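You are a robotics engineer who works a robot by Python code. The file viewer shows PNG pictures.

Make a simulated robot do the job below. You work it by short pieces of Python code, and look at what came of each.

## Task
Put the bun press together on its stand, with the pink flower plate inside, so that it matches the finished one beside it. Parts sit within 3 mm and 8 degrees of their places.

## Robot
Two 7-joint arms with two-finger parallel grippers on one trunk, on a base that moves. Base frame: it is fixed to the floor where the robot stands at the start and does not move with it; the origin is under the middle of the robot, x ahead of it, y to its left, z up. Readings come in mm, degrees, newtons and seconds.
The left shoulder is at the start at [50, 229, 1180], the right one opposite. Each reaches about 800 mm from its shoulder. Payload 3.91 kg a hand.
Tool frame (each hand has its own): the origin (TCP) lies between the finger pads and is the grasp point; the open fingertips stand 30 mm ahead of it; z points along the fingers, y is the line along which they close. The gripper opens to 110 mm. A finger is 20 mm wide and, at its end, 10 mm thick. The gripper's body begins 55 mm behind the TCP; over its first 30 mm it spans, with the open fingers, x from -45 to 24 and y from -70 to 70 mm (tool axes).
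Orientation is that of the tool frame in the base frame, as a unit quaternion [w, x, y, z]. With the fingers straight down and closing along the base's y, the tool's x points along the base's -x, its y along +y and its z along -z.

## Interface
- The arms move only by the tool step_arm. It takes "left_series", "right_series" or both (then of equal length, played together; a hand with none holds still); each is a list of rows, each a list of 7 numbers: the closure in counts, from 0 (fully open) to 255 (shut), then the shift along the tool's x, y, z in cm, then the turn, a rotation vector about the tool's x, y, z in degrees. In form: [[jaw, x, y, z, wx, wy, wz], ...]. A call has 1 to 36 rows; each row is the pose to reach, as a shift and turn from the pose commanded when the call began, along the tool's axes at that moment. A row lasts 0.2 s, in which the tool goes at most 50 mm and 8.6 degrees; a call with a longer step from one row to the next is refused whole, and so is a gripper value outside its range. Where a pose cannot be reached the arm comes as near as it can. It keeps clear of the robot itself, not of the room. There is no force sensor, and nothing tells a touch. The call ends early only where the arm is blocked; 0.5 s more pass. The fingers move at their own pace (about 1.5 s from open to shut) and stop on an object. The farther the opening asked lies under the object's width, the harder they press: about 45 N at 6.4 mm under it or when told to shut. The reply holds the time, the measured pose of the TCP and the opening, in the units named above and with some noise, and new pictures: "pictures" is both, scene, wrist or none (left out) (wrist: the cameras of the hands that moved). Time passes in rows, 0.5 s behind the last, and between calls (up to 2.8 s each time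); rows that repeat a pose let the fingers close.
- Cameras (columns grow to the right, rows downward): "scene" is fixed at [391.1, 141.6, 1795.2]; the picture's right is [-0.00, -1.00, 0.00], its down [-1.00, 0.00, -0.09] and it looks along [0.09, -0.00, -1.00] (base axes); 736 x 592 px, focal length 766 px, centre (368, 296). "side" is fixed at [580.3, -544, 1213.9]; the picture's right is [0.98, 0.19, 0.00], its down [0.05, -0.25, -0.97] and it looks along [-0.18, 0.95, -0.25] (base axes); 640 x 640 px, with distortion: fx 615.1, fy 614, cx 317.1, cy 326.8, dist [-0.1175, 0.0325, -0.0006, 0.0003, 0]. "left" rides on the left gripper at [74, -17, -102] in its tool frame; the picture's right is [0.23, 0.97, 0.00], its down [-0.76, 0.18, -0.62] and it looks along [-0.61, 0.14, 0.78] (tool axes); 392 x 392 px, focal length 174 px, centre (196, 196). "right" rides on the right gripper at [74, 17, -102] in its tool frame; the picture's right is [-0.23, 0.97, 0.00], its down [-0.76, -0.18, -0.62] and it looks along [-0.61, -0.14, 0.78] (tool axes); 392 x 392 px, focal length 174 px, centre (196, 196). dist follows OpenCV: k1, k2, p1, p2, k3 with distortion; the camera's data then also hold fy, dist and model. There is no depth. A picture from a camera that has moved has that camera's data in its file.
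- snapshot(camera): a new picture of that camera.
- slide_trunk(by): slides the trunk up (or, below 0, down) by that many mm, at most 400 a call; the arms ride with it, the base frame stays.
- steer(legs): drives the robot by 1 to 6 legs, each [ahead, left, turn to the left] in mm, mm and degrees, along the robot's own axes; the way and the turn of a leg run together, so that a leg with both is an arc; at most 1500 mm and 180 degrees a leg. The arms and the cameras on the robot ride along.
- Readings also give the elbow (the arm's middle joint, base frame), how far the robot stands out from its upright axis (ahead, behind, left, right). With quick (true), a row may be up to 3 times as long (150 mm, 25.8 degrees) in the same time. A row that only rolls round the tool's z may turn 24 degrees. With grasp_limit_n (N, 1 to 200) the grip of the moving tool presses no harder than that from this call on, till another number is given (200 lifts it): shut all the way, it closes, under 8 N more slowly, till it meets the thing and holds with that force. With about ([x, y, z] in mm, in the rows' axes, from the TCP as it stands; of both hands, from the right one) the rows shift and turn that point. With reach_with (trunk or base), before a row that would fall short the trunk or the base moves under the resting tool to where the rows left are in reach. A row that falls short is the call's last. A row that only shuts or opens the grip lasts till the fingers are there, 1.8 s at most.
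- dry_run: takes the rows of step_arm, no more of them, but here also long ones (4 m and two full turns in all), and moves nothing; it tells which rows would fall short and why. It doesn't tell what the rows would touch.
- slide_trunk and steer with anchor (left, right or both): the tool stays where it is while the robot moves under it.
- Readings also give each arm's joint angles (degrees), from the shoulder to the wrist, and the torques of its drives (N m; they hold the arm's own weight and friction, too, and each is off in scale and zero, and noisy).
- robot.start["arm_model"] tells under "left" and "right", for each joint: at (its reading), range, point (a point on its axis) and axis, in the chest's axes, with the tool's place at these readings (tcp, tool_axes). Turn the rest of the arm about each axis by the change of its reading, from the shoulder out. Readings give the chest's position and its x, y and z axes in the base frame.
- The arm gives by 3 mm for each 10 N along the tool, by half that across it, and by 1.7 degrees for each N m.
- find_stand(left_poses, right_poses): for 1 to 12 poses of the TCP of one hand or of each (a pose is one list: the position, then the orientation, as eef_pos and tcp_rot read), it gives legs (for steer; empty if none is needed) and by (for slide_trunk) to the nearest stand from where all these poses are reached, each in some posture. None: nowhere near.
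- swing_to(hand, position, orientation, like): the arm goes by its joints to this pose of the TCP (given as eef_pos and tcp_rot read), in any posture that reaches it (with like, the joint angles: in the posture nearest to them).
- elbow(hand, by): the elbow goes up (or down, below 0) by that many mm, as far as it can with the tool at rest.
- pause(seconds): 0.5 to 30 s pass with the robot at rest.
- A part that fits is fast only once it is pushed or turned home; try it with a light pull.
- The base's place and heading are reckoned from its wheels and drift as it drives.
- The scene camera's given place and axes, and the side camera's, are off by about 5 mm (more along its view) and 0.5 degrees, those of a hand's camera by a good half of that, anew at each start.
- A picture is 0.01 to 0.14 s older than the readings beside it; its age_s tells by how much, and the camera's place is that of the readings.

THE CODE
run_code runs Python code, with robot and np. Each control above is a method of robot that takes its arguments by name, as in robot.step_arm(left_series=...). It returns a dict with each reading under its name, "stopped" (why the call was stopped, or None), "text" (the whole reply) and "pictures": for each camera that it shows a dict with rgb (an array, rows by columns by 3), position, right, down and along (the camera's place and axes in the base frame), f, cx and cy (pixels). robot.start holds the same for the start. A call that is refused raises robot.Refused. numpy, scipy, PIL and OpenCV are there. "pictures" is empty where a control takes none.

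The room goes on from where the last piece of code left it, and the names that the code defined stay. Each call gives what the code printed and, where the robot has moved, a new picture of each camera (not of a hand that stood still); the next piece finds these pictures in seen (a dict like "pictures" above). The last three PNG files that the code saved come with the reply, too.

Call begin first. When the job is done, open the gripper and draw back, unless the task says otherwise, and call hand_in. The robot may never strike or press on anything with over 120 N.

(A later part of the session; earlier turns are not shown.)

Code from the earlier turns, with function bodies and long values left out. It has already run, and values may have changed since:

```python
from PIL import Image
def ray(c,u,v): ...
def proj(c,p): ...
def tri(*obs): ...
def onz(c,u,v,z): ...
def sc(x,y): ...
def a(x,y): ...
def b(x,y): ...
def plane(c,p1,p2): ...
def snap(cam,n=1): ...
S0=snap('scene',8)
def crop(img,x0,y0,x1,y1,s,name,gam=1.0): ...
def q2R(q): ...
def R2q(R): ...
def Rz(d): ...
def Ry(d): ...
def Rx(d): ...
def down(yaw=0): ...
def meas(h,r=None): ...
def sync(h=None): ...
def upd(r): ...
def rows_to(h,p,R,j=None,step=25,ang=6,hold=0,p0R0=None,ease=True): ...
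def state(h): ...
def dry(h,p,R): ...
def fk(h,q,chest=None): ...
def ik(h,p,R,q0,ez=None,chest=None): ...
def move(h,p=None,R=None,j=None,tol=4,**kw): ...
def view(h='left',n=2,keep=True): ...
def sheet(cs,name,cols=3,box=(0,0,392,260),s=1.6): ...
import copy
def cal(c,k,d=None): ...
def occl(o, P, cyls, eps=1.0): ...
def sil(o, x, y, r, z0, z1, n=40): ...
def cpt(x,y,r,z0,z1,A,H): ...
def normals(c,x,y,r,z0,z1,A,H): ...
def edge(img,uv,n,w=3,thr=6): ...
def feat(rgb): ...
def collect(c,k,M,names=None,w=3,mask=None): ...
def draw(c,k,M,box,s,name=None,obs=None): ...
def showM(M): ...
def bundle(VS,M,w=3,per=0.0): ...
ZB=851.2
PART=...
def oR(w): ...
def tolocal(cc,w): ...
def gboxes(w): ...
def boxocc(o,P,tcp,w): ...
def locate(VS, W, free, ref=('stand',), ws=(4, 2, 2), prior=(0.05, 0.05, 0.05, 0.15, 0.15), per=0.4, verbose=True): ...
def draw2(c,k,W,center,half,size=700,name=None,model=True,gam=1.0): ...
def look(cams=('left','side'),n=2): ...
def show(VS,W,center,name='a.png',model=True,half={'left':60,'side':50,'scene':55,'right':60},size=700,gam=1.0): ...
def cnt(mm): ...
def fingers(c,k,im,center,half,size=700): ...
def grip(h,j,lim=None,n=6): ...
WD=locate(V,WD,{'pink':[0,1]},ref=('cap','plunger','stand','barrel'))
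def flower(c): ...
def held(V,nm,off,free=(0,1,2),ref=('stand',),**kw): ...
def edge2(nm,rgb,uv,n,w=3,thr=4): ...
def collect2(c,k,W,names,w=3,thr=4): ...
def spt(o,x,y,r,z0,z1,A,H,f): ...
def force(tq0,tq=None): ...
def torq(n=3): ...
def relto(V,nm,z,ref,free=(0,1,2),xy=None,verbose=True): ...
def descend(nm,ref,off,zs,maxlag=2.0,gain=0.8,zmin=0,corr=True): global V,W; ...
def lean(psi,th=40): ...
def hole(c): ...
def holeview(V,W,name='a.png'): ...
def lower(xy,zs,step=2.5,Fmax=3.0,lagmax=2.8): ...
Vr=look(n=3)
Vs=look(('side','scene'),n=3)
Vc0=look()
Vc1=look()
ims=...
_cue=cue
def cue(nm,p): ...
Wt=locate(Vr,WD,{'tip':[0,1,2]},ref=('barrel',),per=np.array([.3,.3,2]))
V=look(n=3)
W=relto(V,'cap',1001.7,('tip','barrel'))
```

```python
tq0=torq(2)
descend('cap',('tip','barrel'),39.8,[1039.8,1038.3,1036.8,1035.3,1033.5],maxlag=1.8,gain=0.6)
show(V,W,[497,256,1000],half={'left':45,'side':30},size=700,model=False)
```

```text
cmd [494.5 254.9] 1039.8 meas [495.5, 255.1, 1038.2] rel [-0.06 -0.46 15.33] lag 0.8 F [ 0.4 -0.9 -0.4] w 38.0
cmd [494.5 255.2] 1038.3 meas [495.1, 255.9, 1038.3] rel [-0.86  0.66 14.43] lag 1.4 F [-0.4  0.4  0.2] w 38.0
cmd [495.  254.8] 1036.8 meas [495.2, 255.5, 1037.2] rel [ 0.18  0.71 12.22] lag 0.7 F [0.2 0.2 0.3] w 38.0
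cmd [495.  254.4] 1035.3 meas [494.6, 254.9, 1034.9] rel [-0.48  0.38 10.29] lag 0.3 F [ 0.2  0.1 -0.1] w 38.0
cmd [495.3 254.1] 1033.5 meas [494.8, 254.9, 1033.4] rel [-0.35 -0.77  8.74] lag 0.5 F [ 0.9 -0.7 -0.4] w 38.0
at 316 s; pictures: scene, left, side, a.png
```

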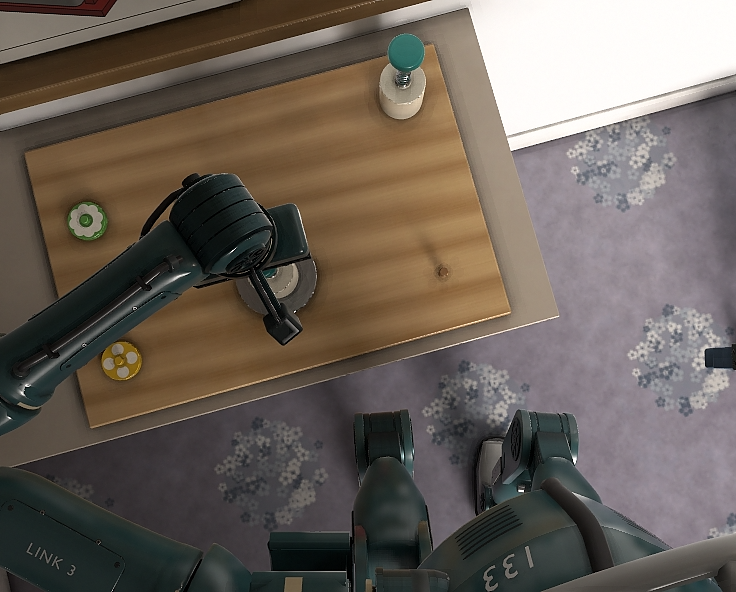

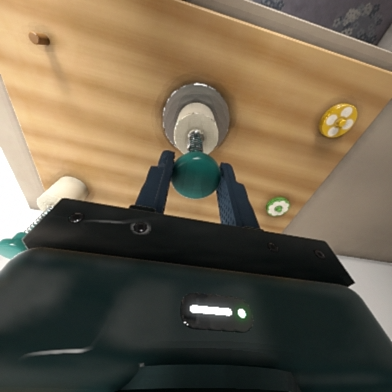

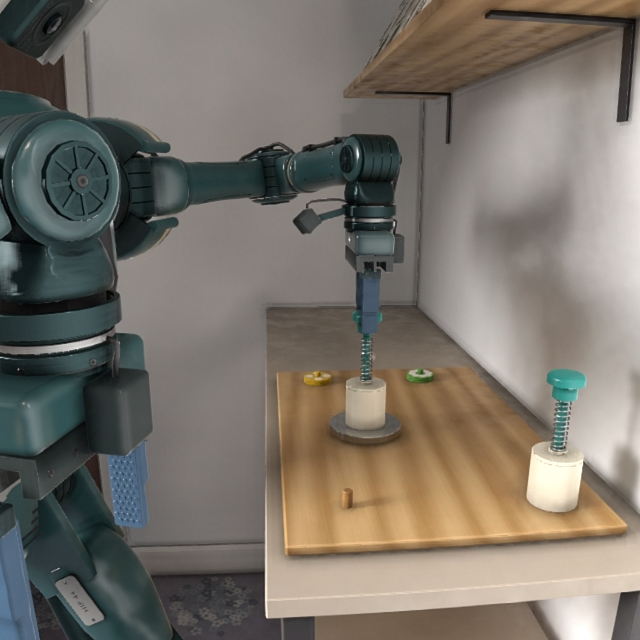

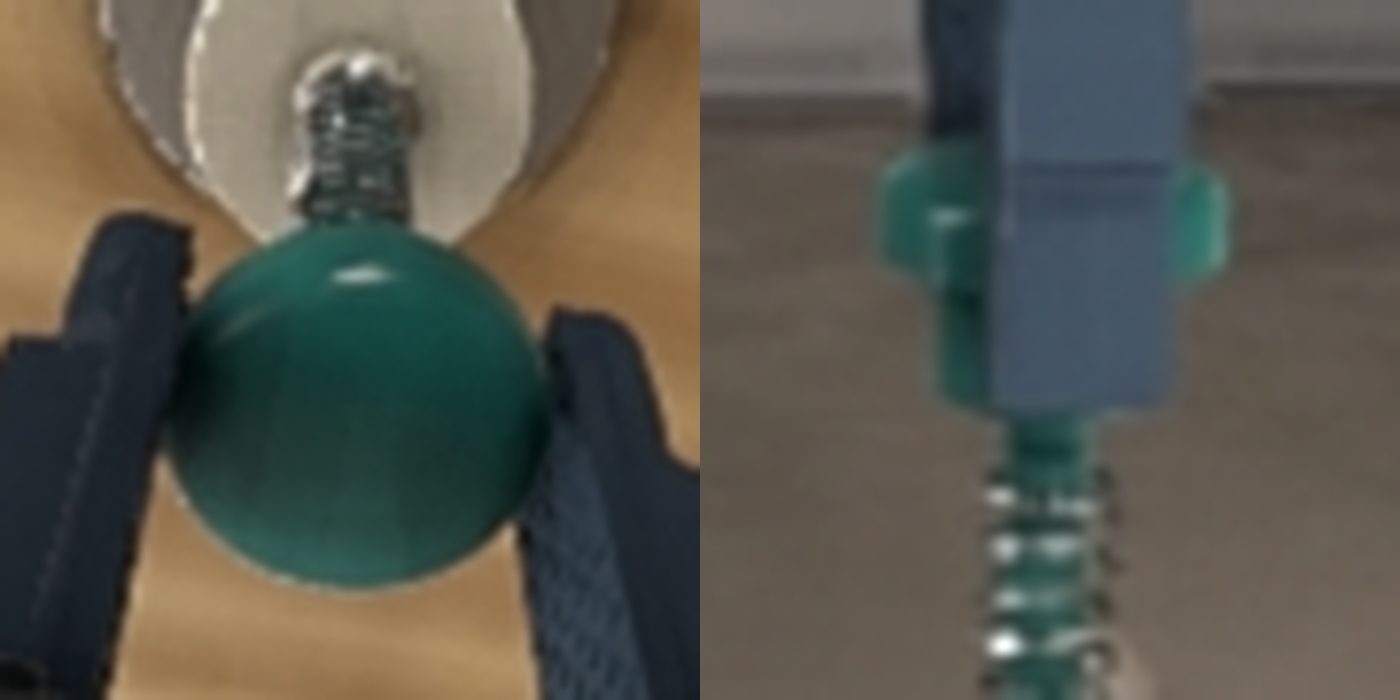

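```python
move('left',[495.2,254.7,1032],step=1.5)
descend('cap',('tip','barrel'),39.4,[1030,1028,1026,1024,1022,1020],maxlag=5.5,corr=False)
show(V,W,[497,256,995],half={'left':45,'side':30},size=700,model=False)
```

```text
left t 316.5 pos [ 494.   255.9 1031.7] err [-1.2  1.2 -0.3] rot err [0.1  0.13 0.17] w 38.0 elbow [305.9, 486.9, 1197.2] chest z 1187.6
cmd [495.2 254.7] 1030 meas [495.2, 255.6, 1029.7] rel [-0.35  0.11  5.49] lag 0.4 F [ 0.   0.6 -0.8] w 38.0
cmd [495.2 254.7] 1028 meas [495.9, 254.7, 1027.2] rel [-0.18 -1.12  2.25] lag -0.8 F [ 0.7 -0.8 -0.6] w 38.0
cmd [495.2 254.7] 1026 meas [495.4, 255.5, 1024.5] rel [ 0.59 -1.24  1.22] lag 0.1 F [ 0.9 -1.1 -0.8] w 38.0
cmd [495.2 254.7] 1024 meas [496.2, 255.0, 1023.3] rel [ 0.44 -1.03 -1.06] lag -0.2 F [ 0.7 -0.6 -0.4] w 38.0
cmd [495.2 254.7] 1022 meas [496.1, 255.2, 1023.6] rel [ 0.39 -0.76 -0.64] lag 2.3 F [0.5 0.1 6.1] w 38.0
cmd [495.2 254.7] 1020 meas [495.6, 255.9, 1024.3] rel [ 0.05 -0.28 -0.67] lag 4.2 F [ 1.1 -0.6  8.6] w 38.0
at 324 s; pictures: scene, left, side, a.png
```

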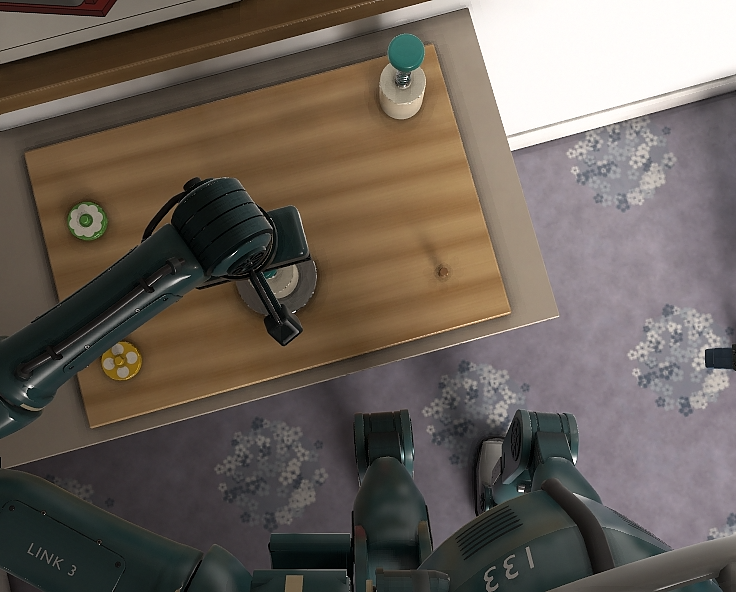

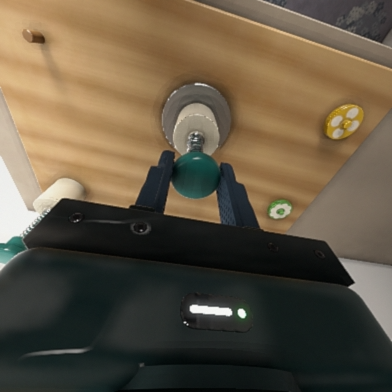

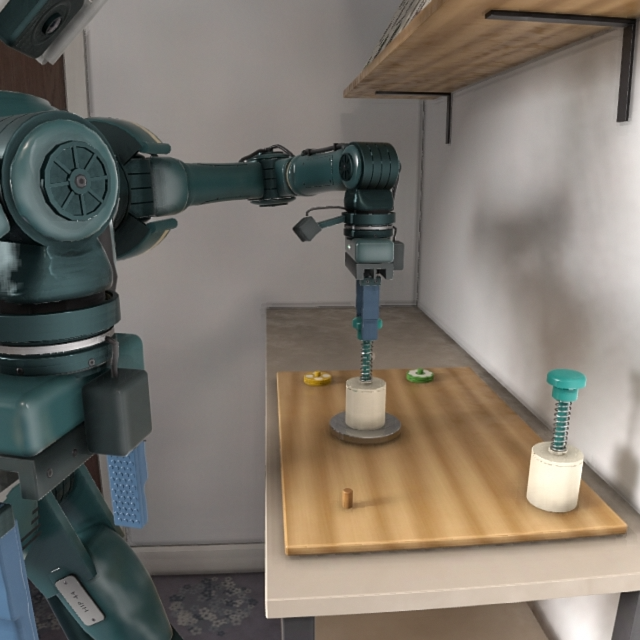

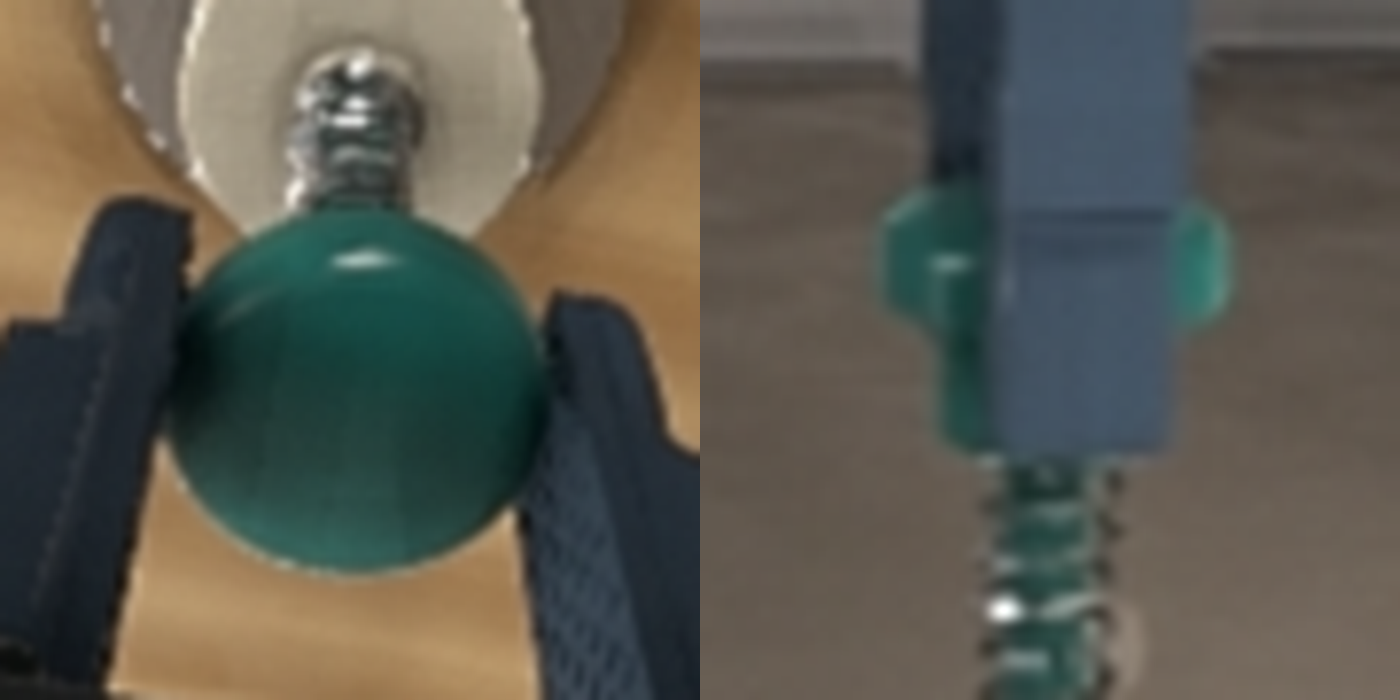

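```python
descend('cap',('tip','barrel'),39.4,[1018,1016.5],maxlag=9,corr=False)
def both(V,zc):
    W=copy.deepcopy(WD);W['cap']=np.array([496.9,256,zc,0,0]);W.pop('tip')
    return locate(V,W,{'cap':[0,1,2],'barrel':[0,2]},ref=('stand',),per=np.array([.3,.3,4]),verbose=False)
move('left',[495.2,255.0,1024.2],step=2,tol=9)
V=look(n=3);W=both(V,985);zb0=W['barrel'][2];print('cap',W['cap'][:3].round(2),'barrel',W['barrel'][:3].round(2));Vp0=V
for z in(1026,1027,1028,1029,1030):
    move('left',[495.2,255.0,z],step=1,tol=9,quiet=True)
    V=look(n=3);W=both(V,z-39.4);print(z,'cap',W['cap'][:3].round(2),'barrel',W['barrel'][:3].round(2),'F',force(tq0))
    if W['barrel'][2]-zb0>0.6:break
show([Vp0[1],V[1]],W,[497,256,935],half={'left':45,'side':65},size=800,model=False)
```

```text
cmd [495.2 254.7] 1018 meas [495.5, 255.4, 1024.3] rel [-0.05 -0.61 -0.61] lag 6.3 F [ 1.1  0.4 12.9] w 38.0
cmd [495.2 254.7] 1016.5 meas [495.8, 255.7, 1024.3] rel [ 0.26 -0.43 -0.63] lag 7.8 F [ 0.2 -0.4 16. ] w 38.0
left t 327.2 pos [ 495.3  256.1 1024.7] err [0.1 1.1 0.5] rot err [-0.1  -0.13  0.29] w 38.0 elbow [303.2, 486.0, 1194.7] chest z 1185.9
cap [496.65 256.25 985.17] barrel [497.14 256.2  863.16]
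1026 cap [496.87 256.37 986.03] barrel [497.11 256.2  863.19] F [ 0.3  0.3 -0.3]
1027 cap [497.58 256.39 987.78] barrel [497.54 256.2  864.7 ] F [ 1.3 -1.3 -1.2]
at 330 s; pictures: scene, left, side, a.png
```

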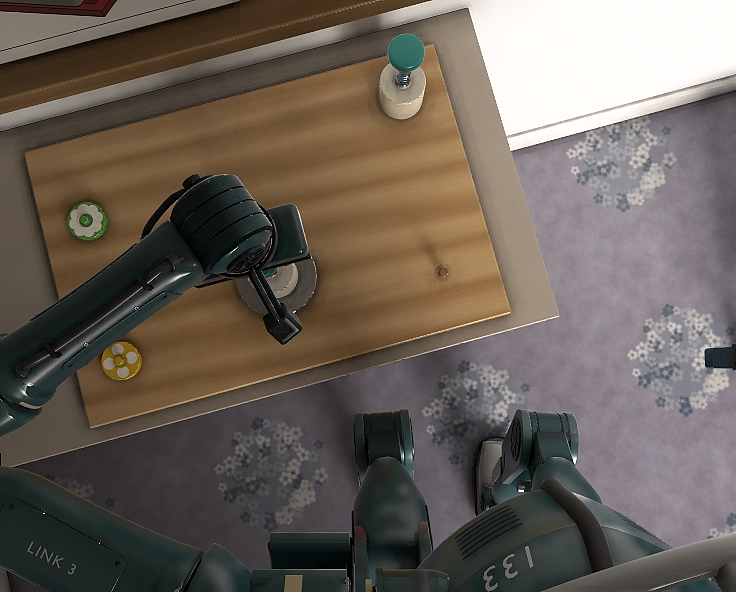

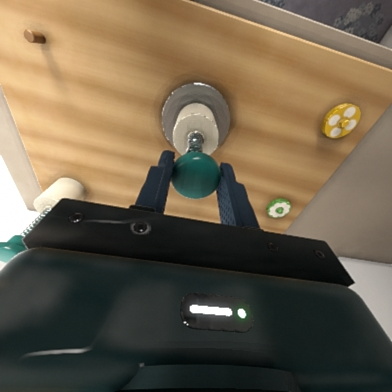

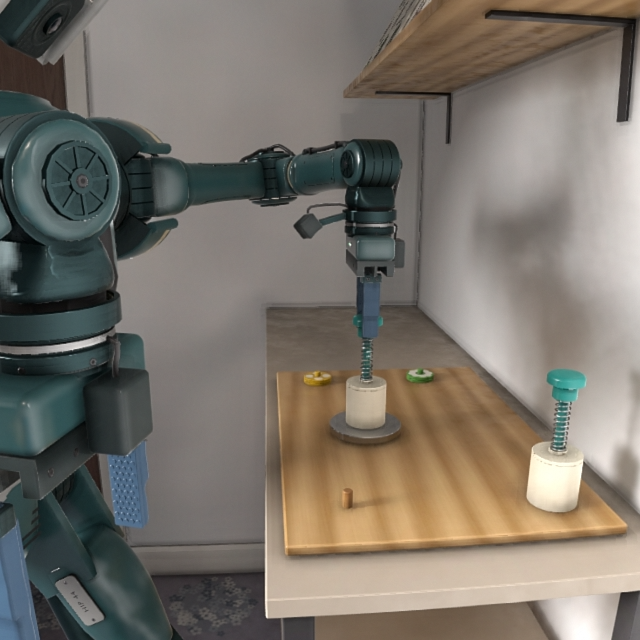

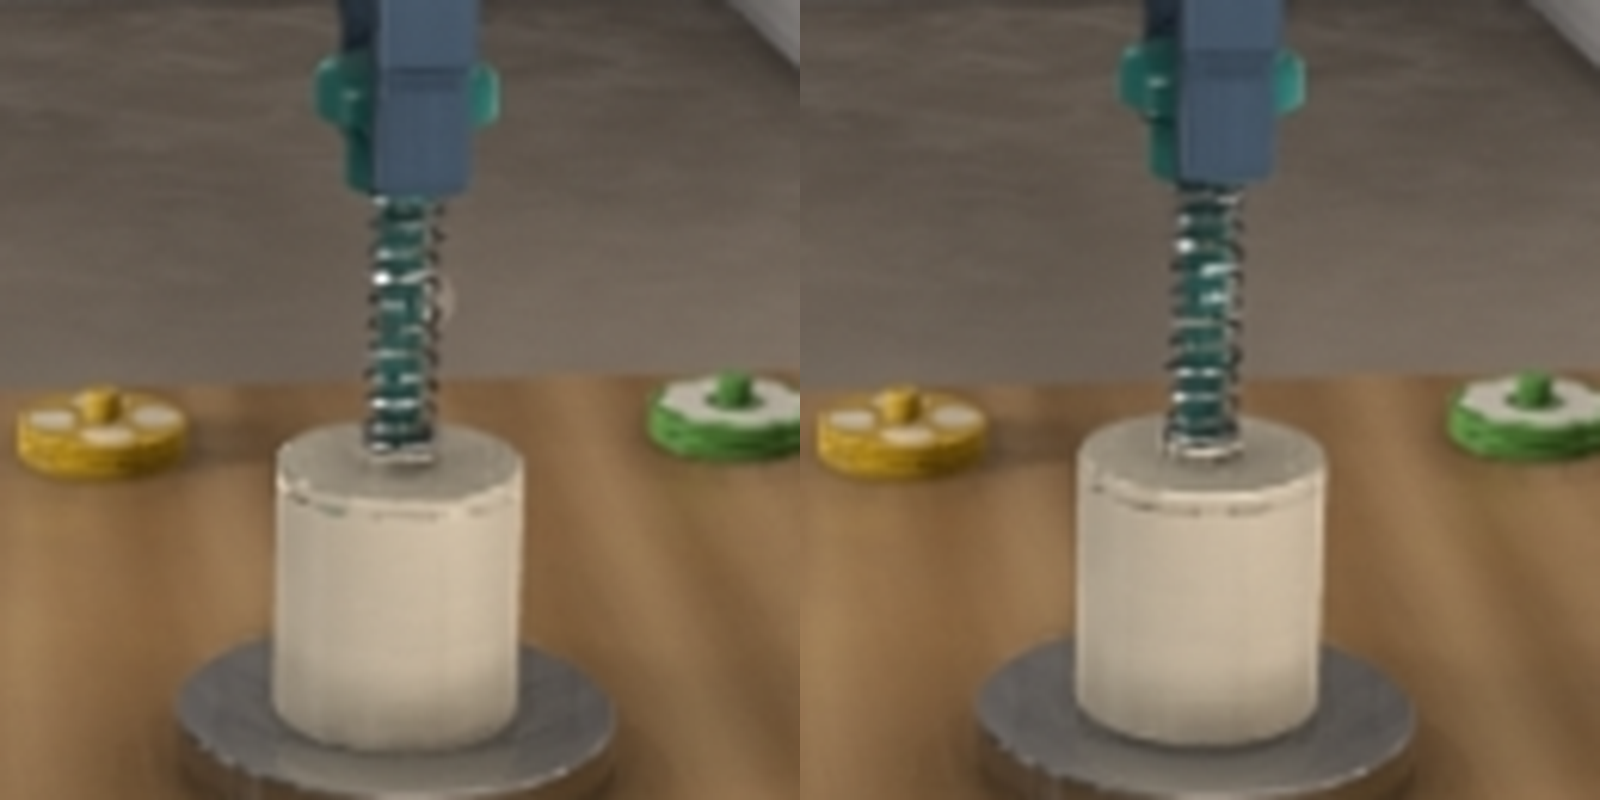

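```python
move('left',[495.0,254.8,1023.6],step=1,tol=9)
V=look(n=3);W=both(V,985);print('cap',W['cap'][:3].round(2),'barrel',W['barrel'][:3].round(2),'F',force(tq0))
assert W['cap'][2]<986
grip('left',cnt(70),n=4)
move('left',[495.0,254.8,1075],step=8,tol=6)
move('left',[420,370,1075],step=15,j=0,tol=6)
upd(robot.pause(seconds=2))
Vf=look(('side','scene'),n=4)
W=copy.deepcopy(WD);W.pop('tip');W['cap']=np.array([496.9,256,985,0,0])
W=locate(Vf,W,{'cap':[0,1,2],'barrel':[0,1,2],'stand':[0,1]},ref=())
W2={'barrel':np.array([726.2,101.1,ZB,0,0]),'cap':np.array([726.2,101.1,974,0,0]),'spring':np.array([726.2,101.1,915,0,0])}
W2=locate(Vf,W2,{'cap':[0,1,2],'barrel':[0,1,2]},ref=())
print('mine cap-barrel',(W['cap']-W['barrel'])[:3].round(1),'finished',(W2['cap']-W2['barrel'])[:3].round(1))
Image.fromarray(np.hstack([draw2(Vf[0][0],'side',W,[497,256,932],70,800,model=False),draw2(Vf[0][0],'side',W,[726,101,920],82,800,model=False)])).save('a.png')
d=np.abs(Vf[1][0]['rgb']-S0['rgb']).sum(-1);Image.fromarray(d.clip(0,255).astype(np.uint8)).save('b.png')
```

```text
left t 331.2 pos [ 496.4  257.  1022.9] err [ 1.4  2.2 -0.7] rot err [0.1  0.13 0.17] w 38.0 elbow [306.1, 484.8, 1194.2] chest z 1186.0
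cap [497.79 256.15 985.29] barrel [497.56 256.2  863.37] F [ 1.9 -0.9  0.3]
left t 333.1 pos [ 496.4  257.1 1022.9] err [ 1.4  2.3 -0.7] rot err [ 0.1   0.13 -0.18] w 69.9 elbow [306.1, 484.8, 1194.2] chest z 1185.9
left t 334.9 pos [ 495.   253.7 1076.7] err [ 0.  -1.1  1.7] rot err [ 0.1   0.13 -0.3 ] w 69.9 elbow [312.4, 484.3, 1208.0] chest z 1185.9
left t 337.3 pos [ 420.4  371.1 1076.3] err [0.4 1.1 1.3] rot err [-0.01  0.11  0.17] w 109.9 elbow [170.5, 518.7, 1190.6] chest z 1185.9
cap [497.09 256.31 986.08   0.     0.  ] sd [0.08, 0.09, 0.11]
barrel [497.42 255.98 863.36   0.     0.  ] sd [0.07, 0.1, 0.18]
stand [496.57 255.07 851.2    0.     0.  ] sd [0.14, 0.16]
 dp []  res [('si', 'cap', 0, 31, 0.18), ('si', 'cap', 1, 45, 0.39), ('si', 'barr', 0, 73, 0.2), ('si', 'stan', 0, 20, 0.29), ('sc', 'cap', 1, 60, 0.17), ('sc', 'barr', 0, 62, 0.15), ('sc', 'stan', 0, 62, 0.59)]
cap [726.08 101.14 974.21   0.     0.  ] sd [0.07, 0.08, 0.08]
barrel [726.14 100.96 851.4    0.     0.  ] sd [0.06, 0.07, 0.12]
 dp []  res [('si', 'cap', 0, 31, 0.27), ('si', 'cap', 1, 45, 0.19), ('si', 'barr', 0, 62, 0.12), ('sc', 'cap', 1, 51, 0.12), ('sc', 'barr', 0, 67, 0.11)]
mine cap-barrel [ -0.3   0.3 122.7] finished [ -0.1   0.2 122.8]
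at 340 s; pictures: scene, left, side, a.png, b.png
```

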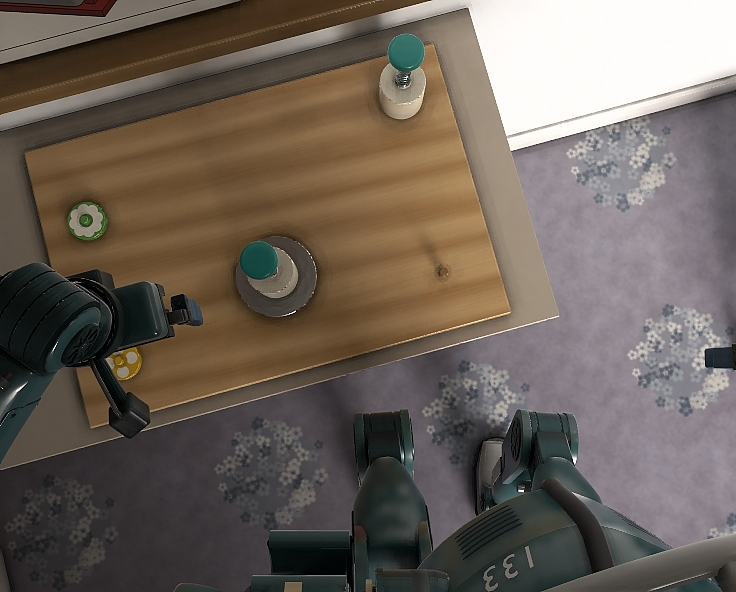

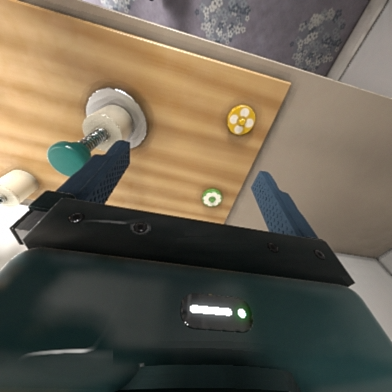

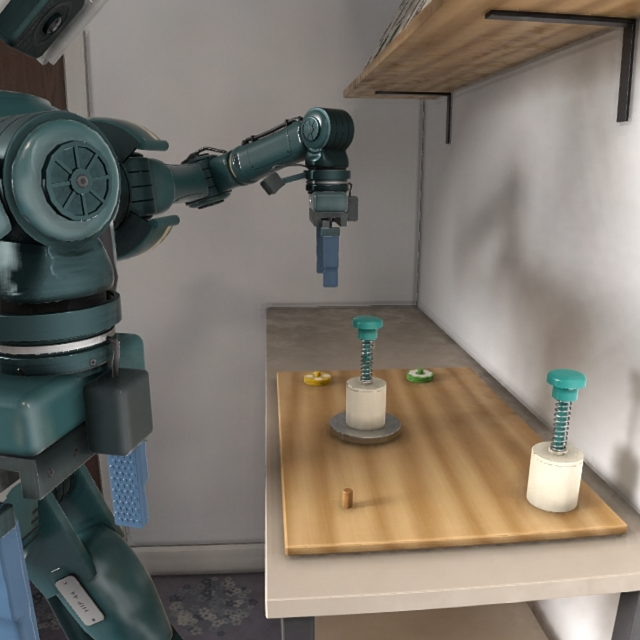

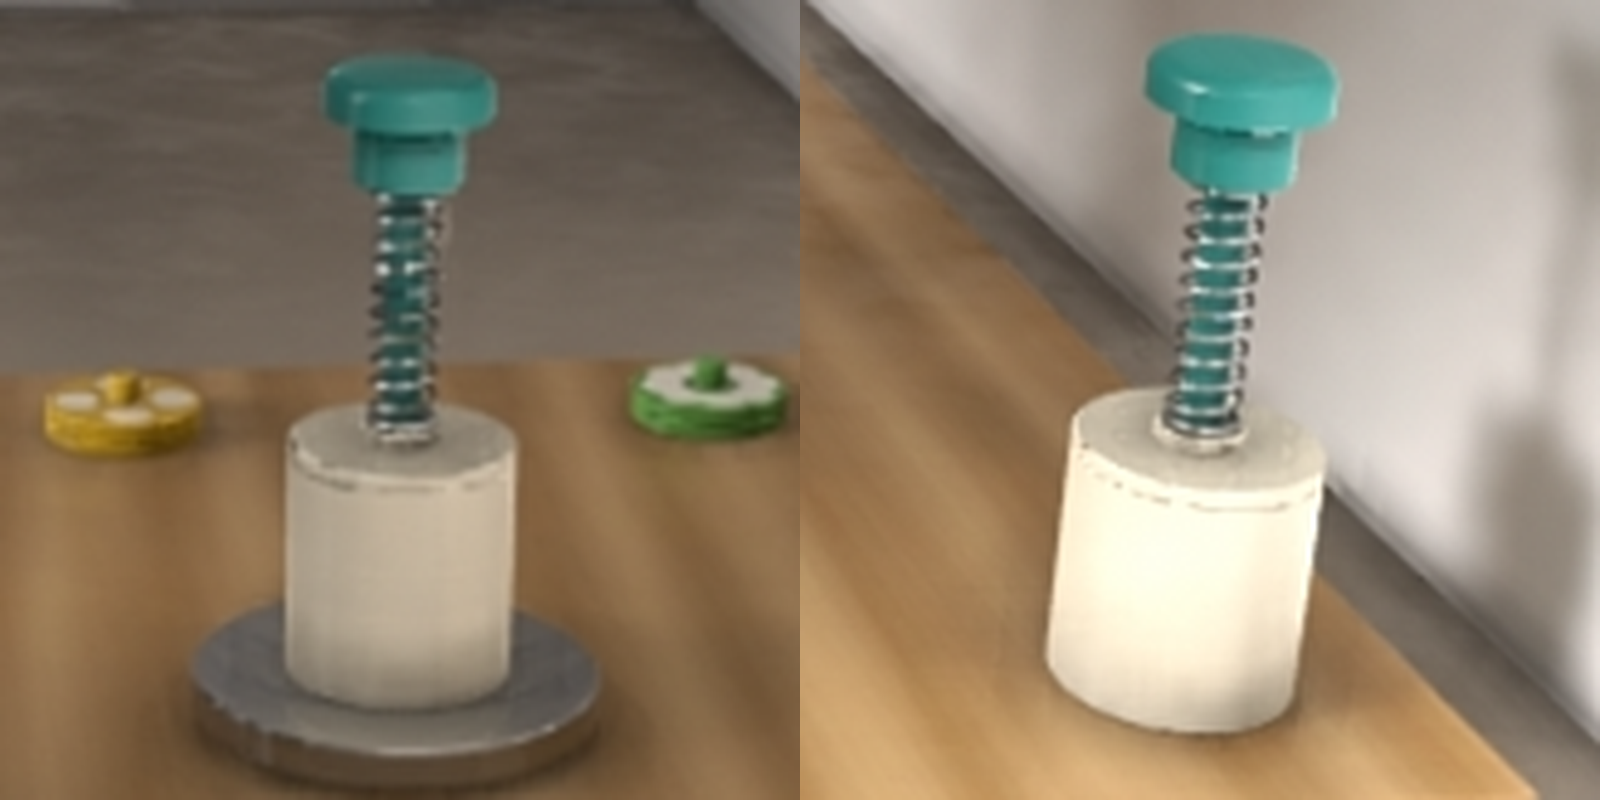

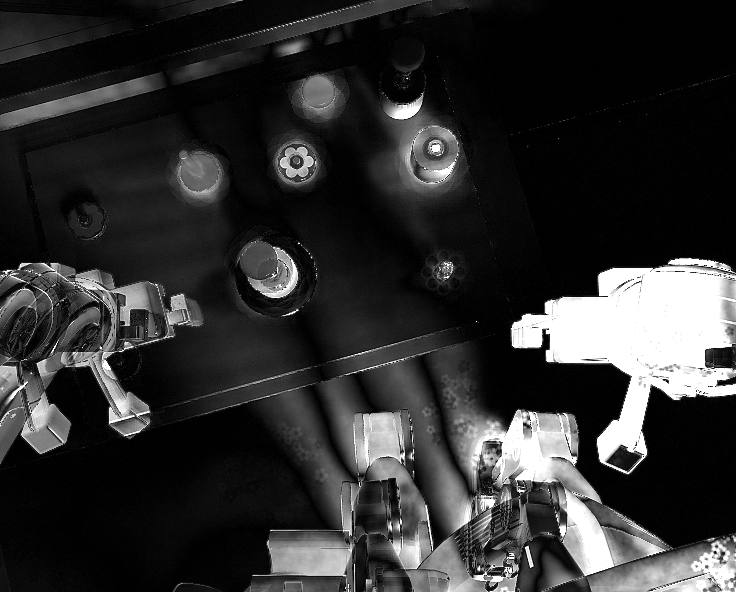

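Request:
hand_in()

```text
Handed in.
```

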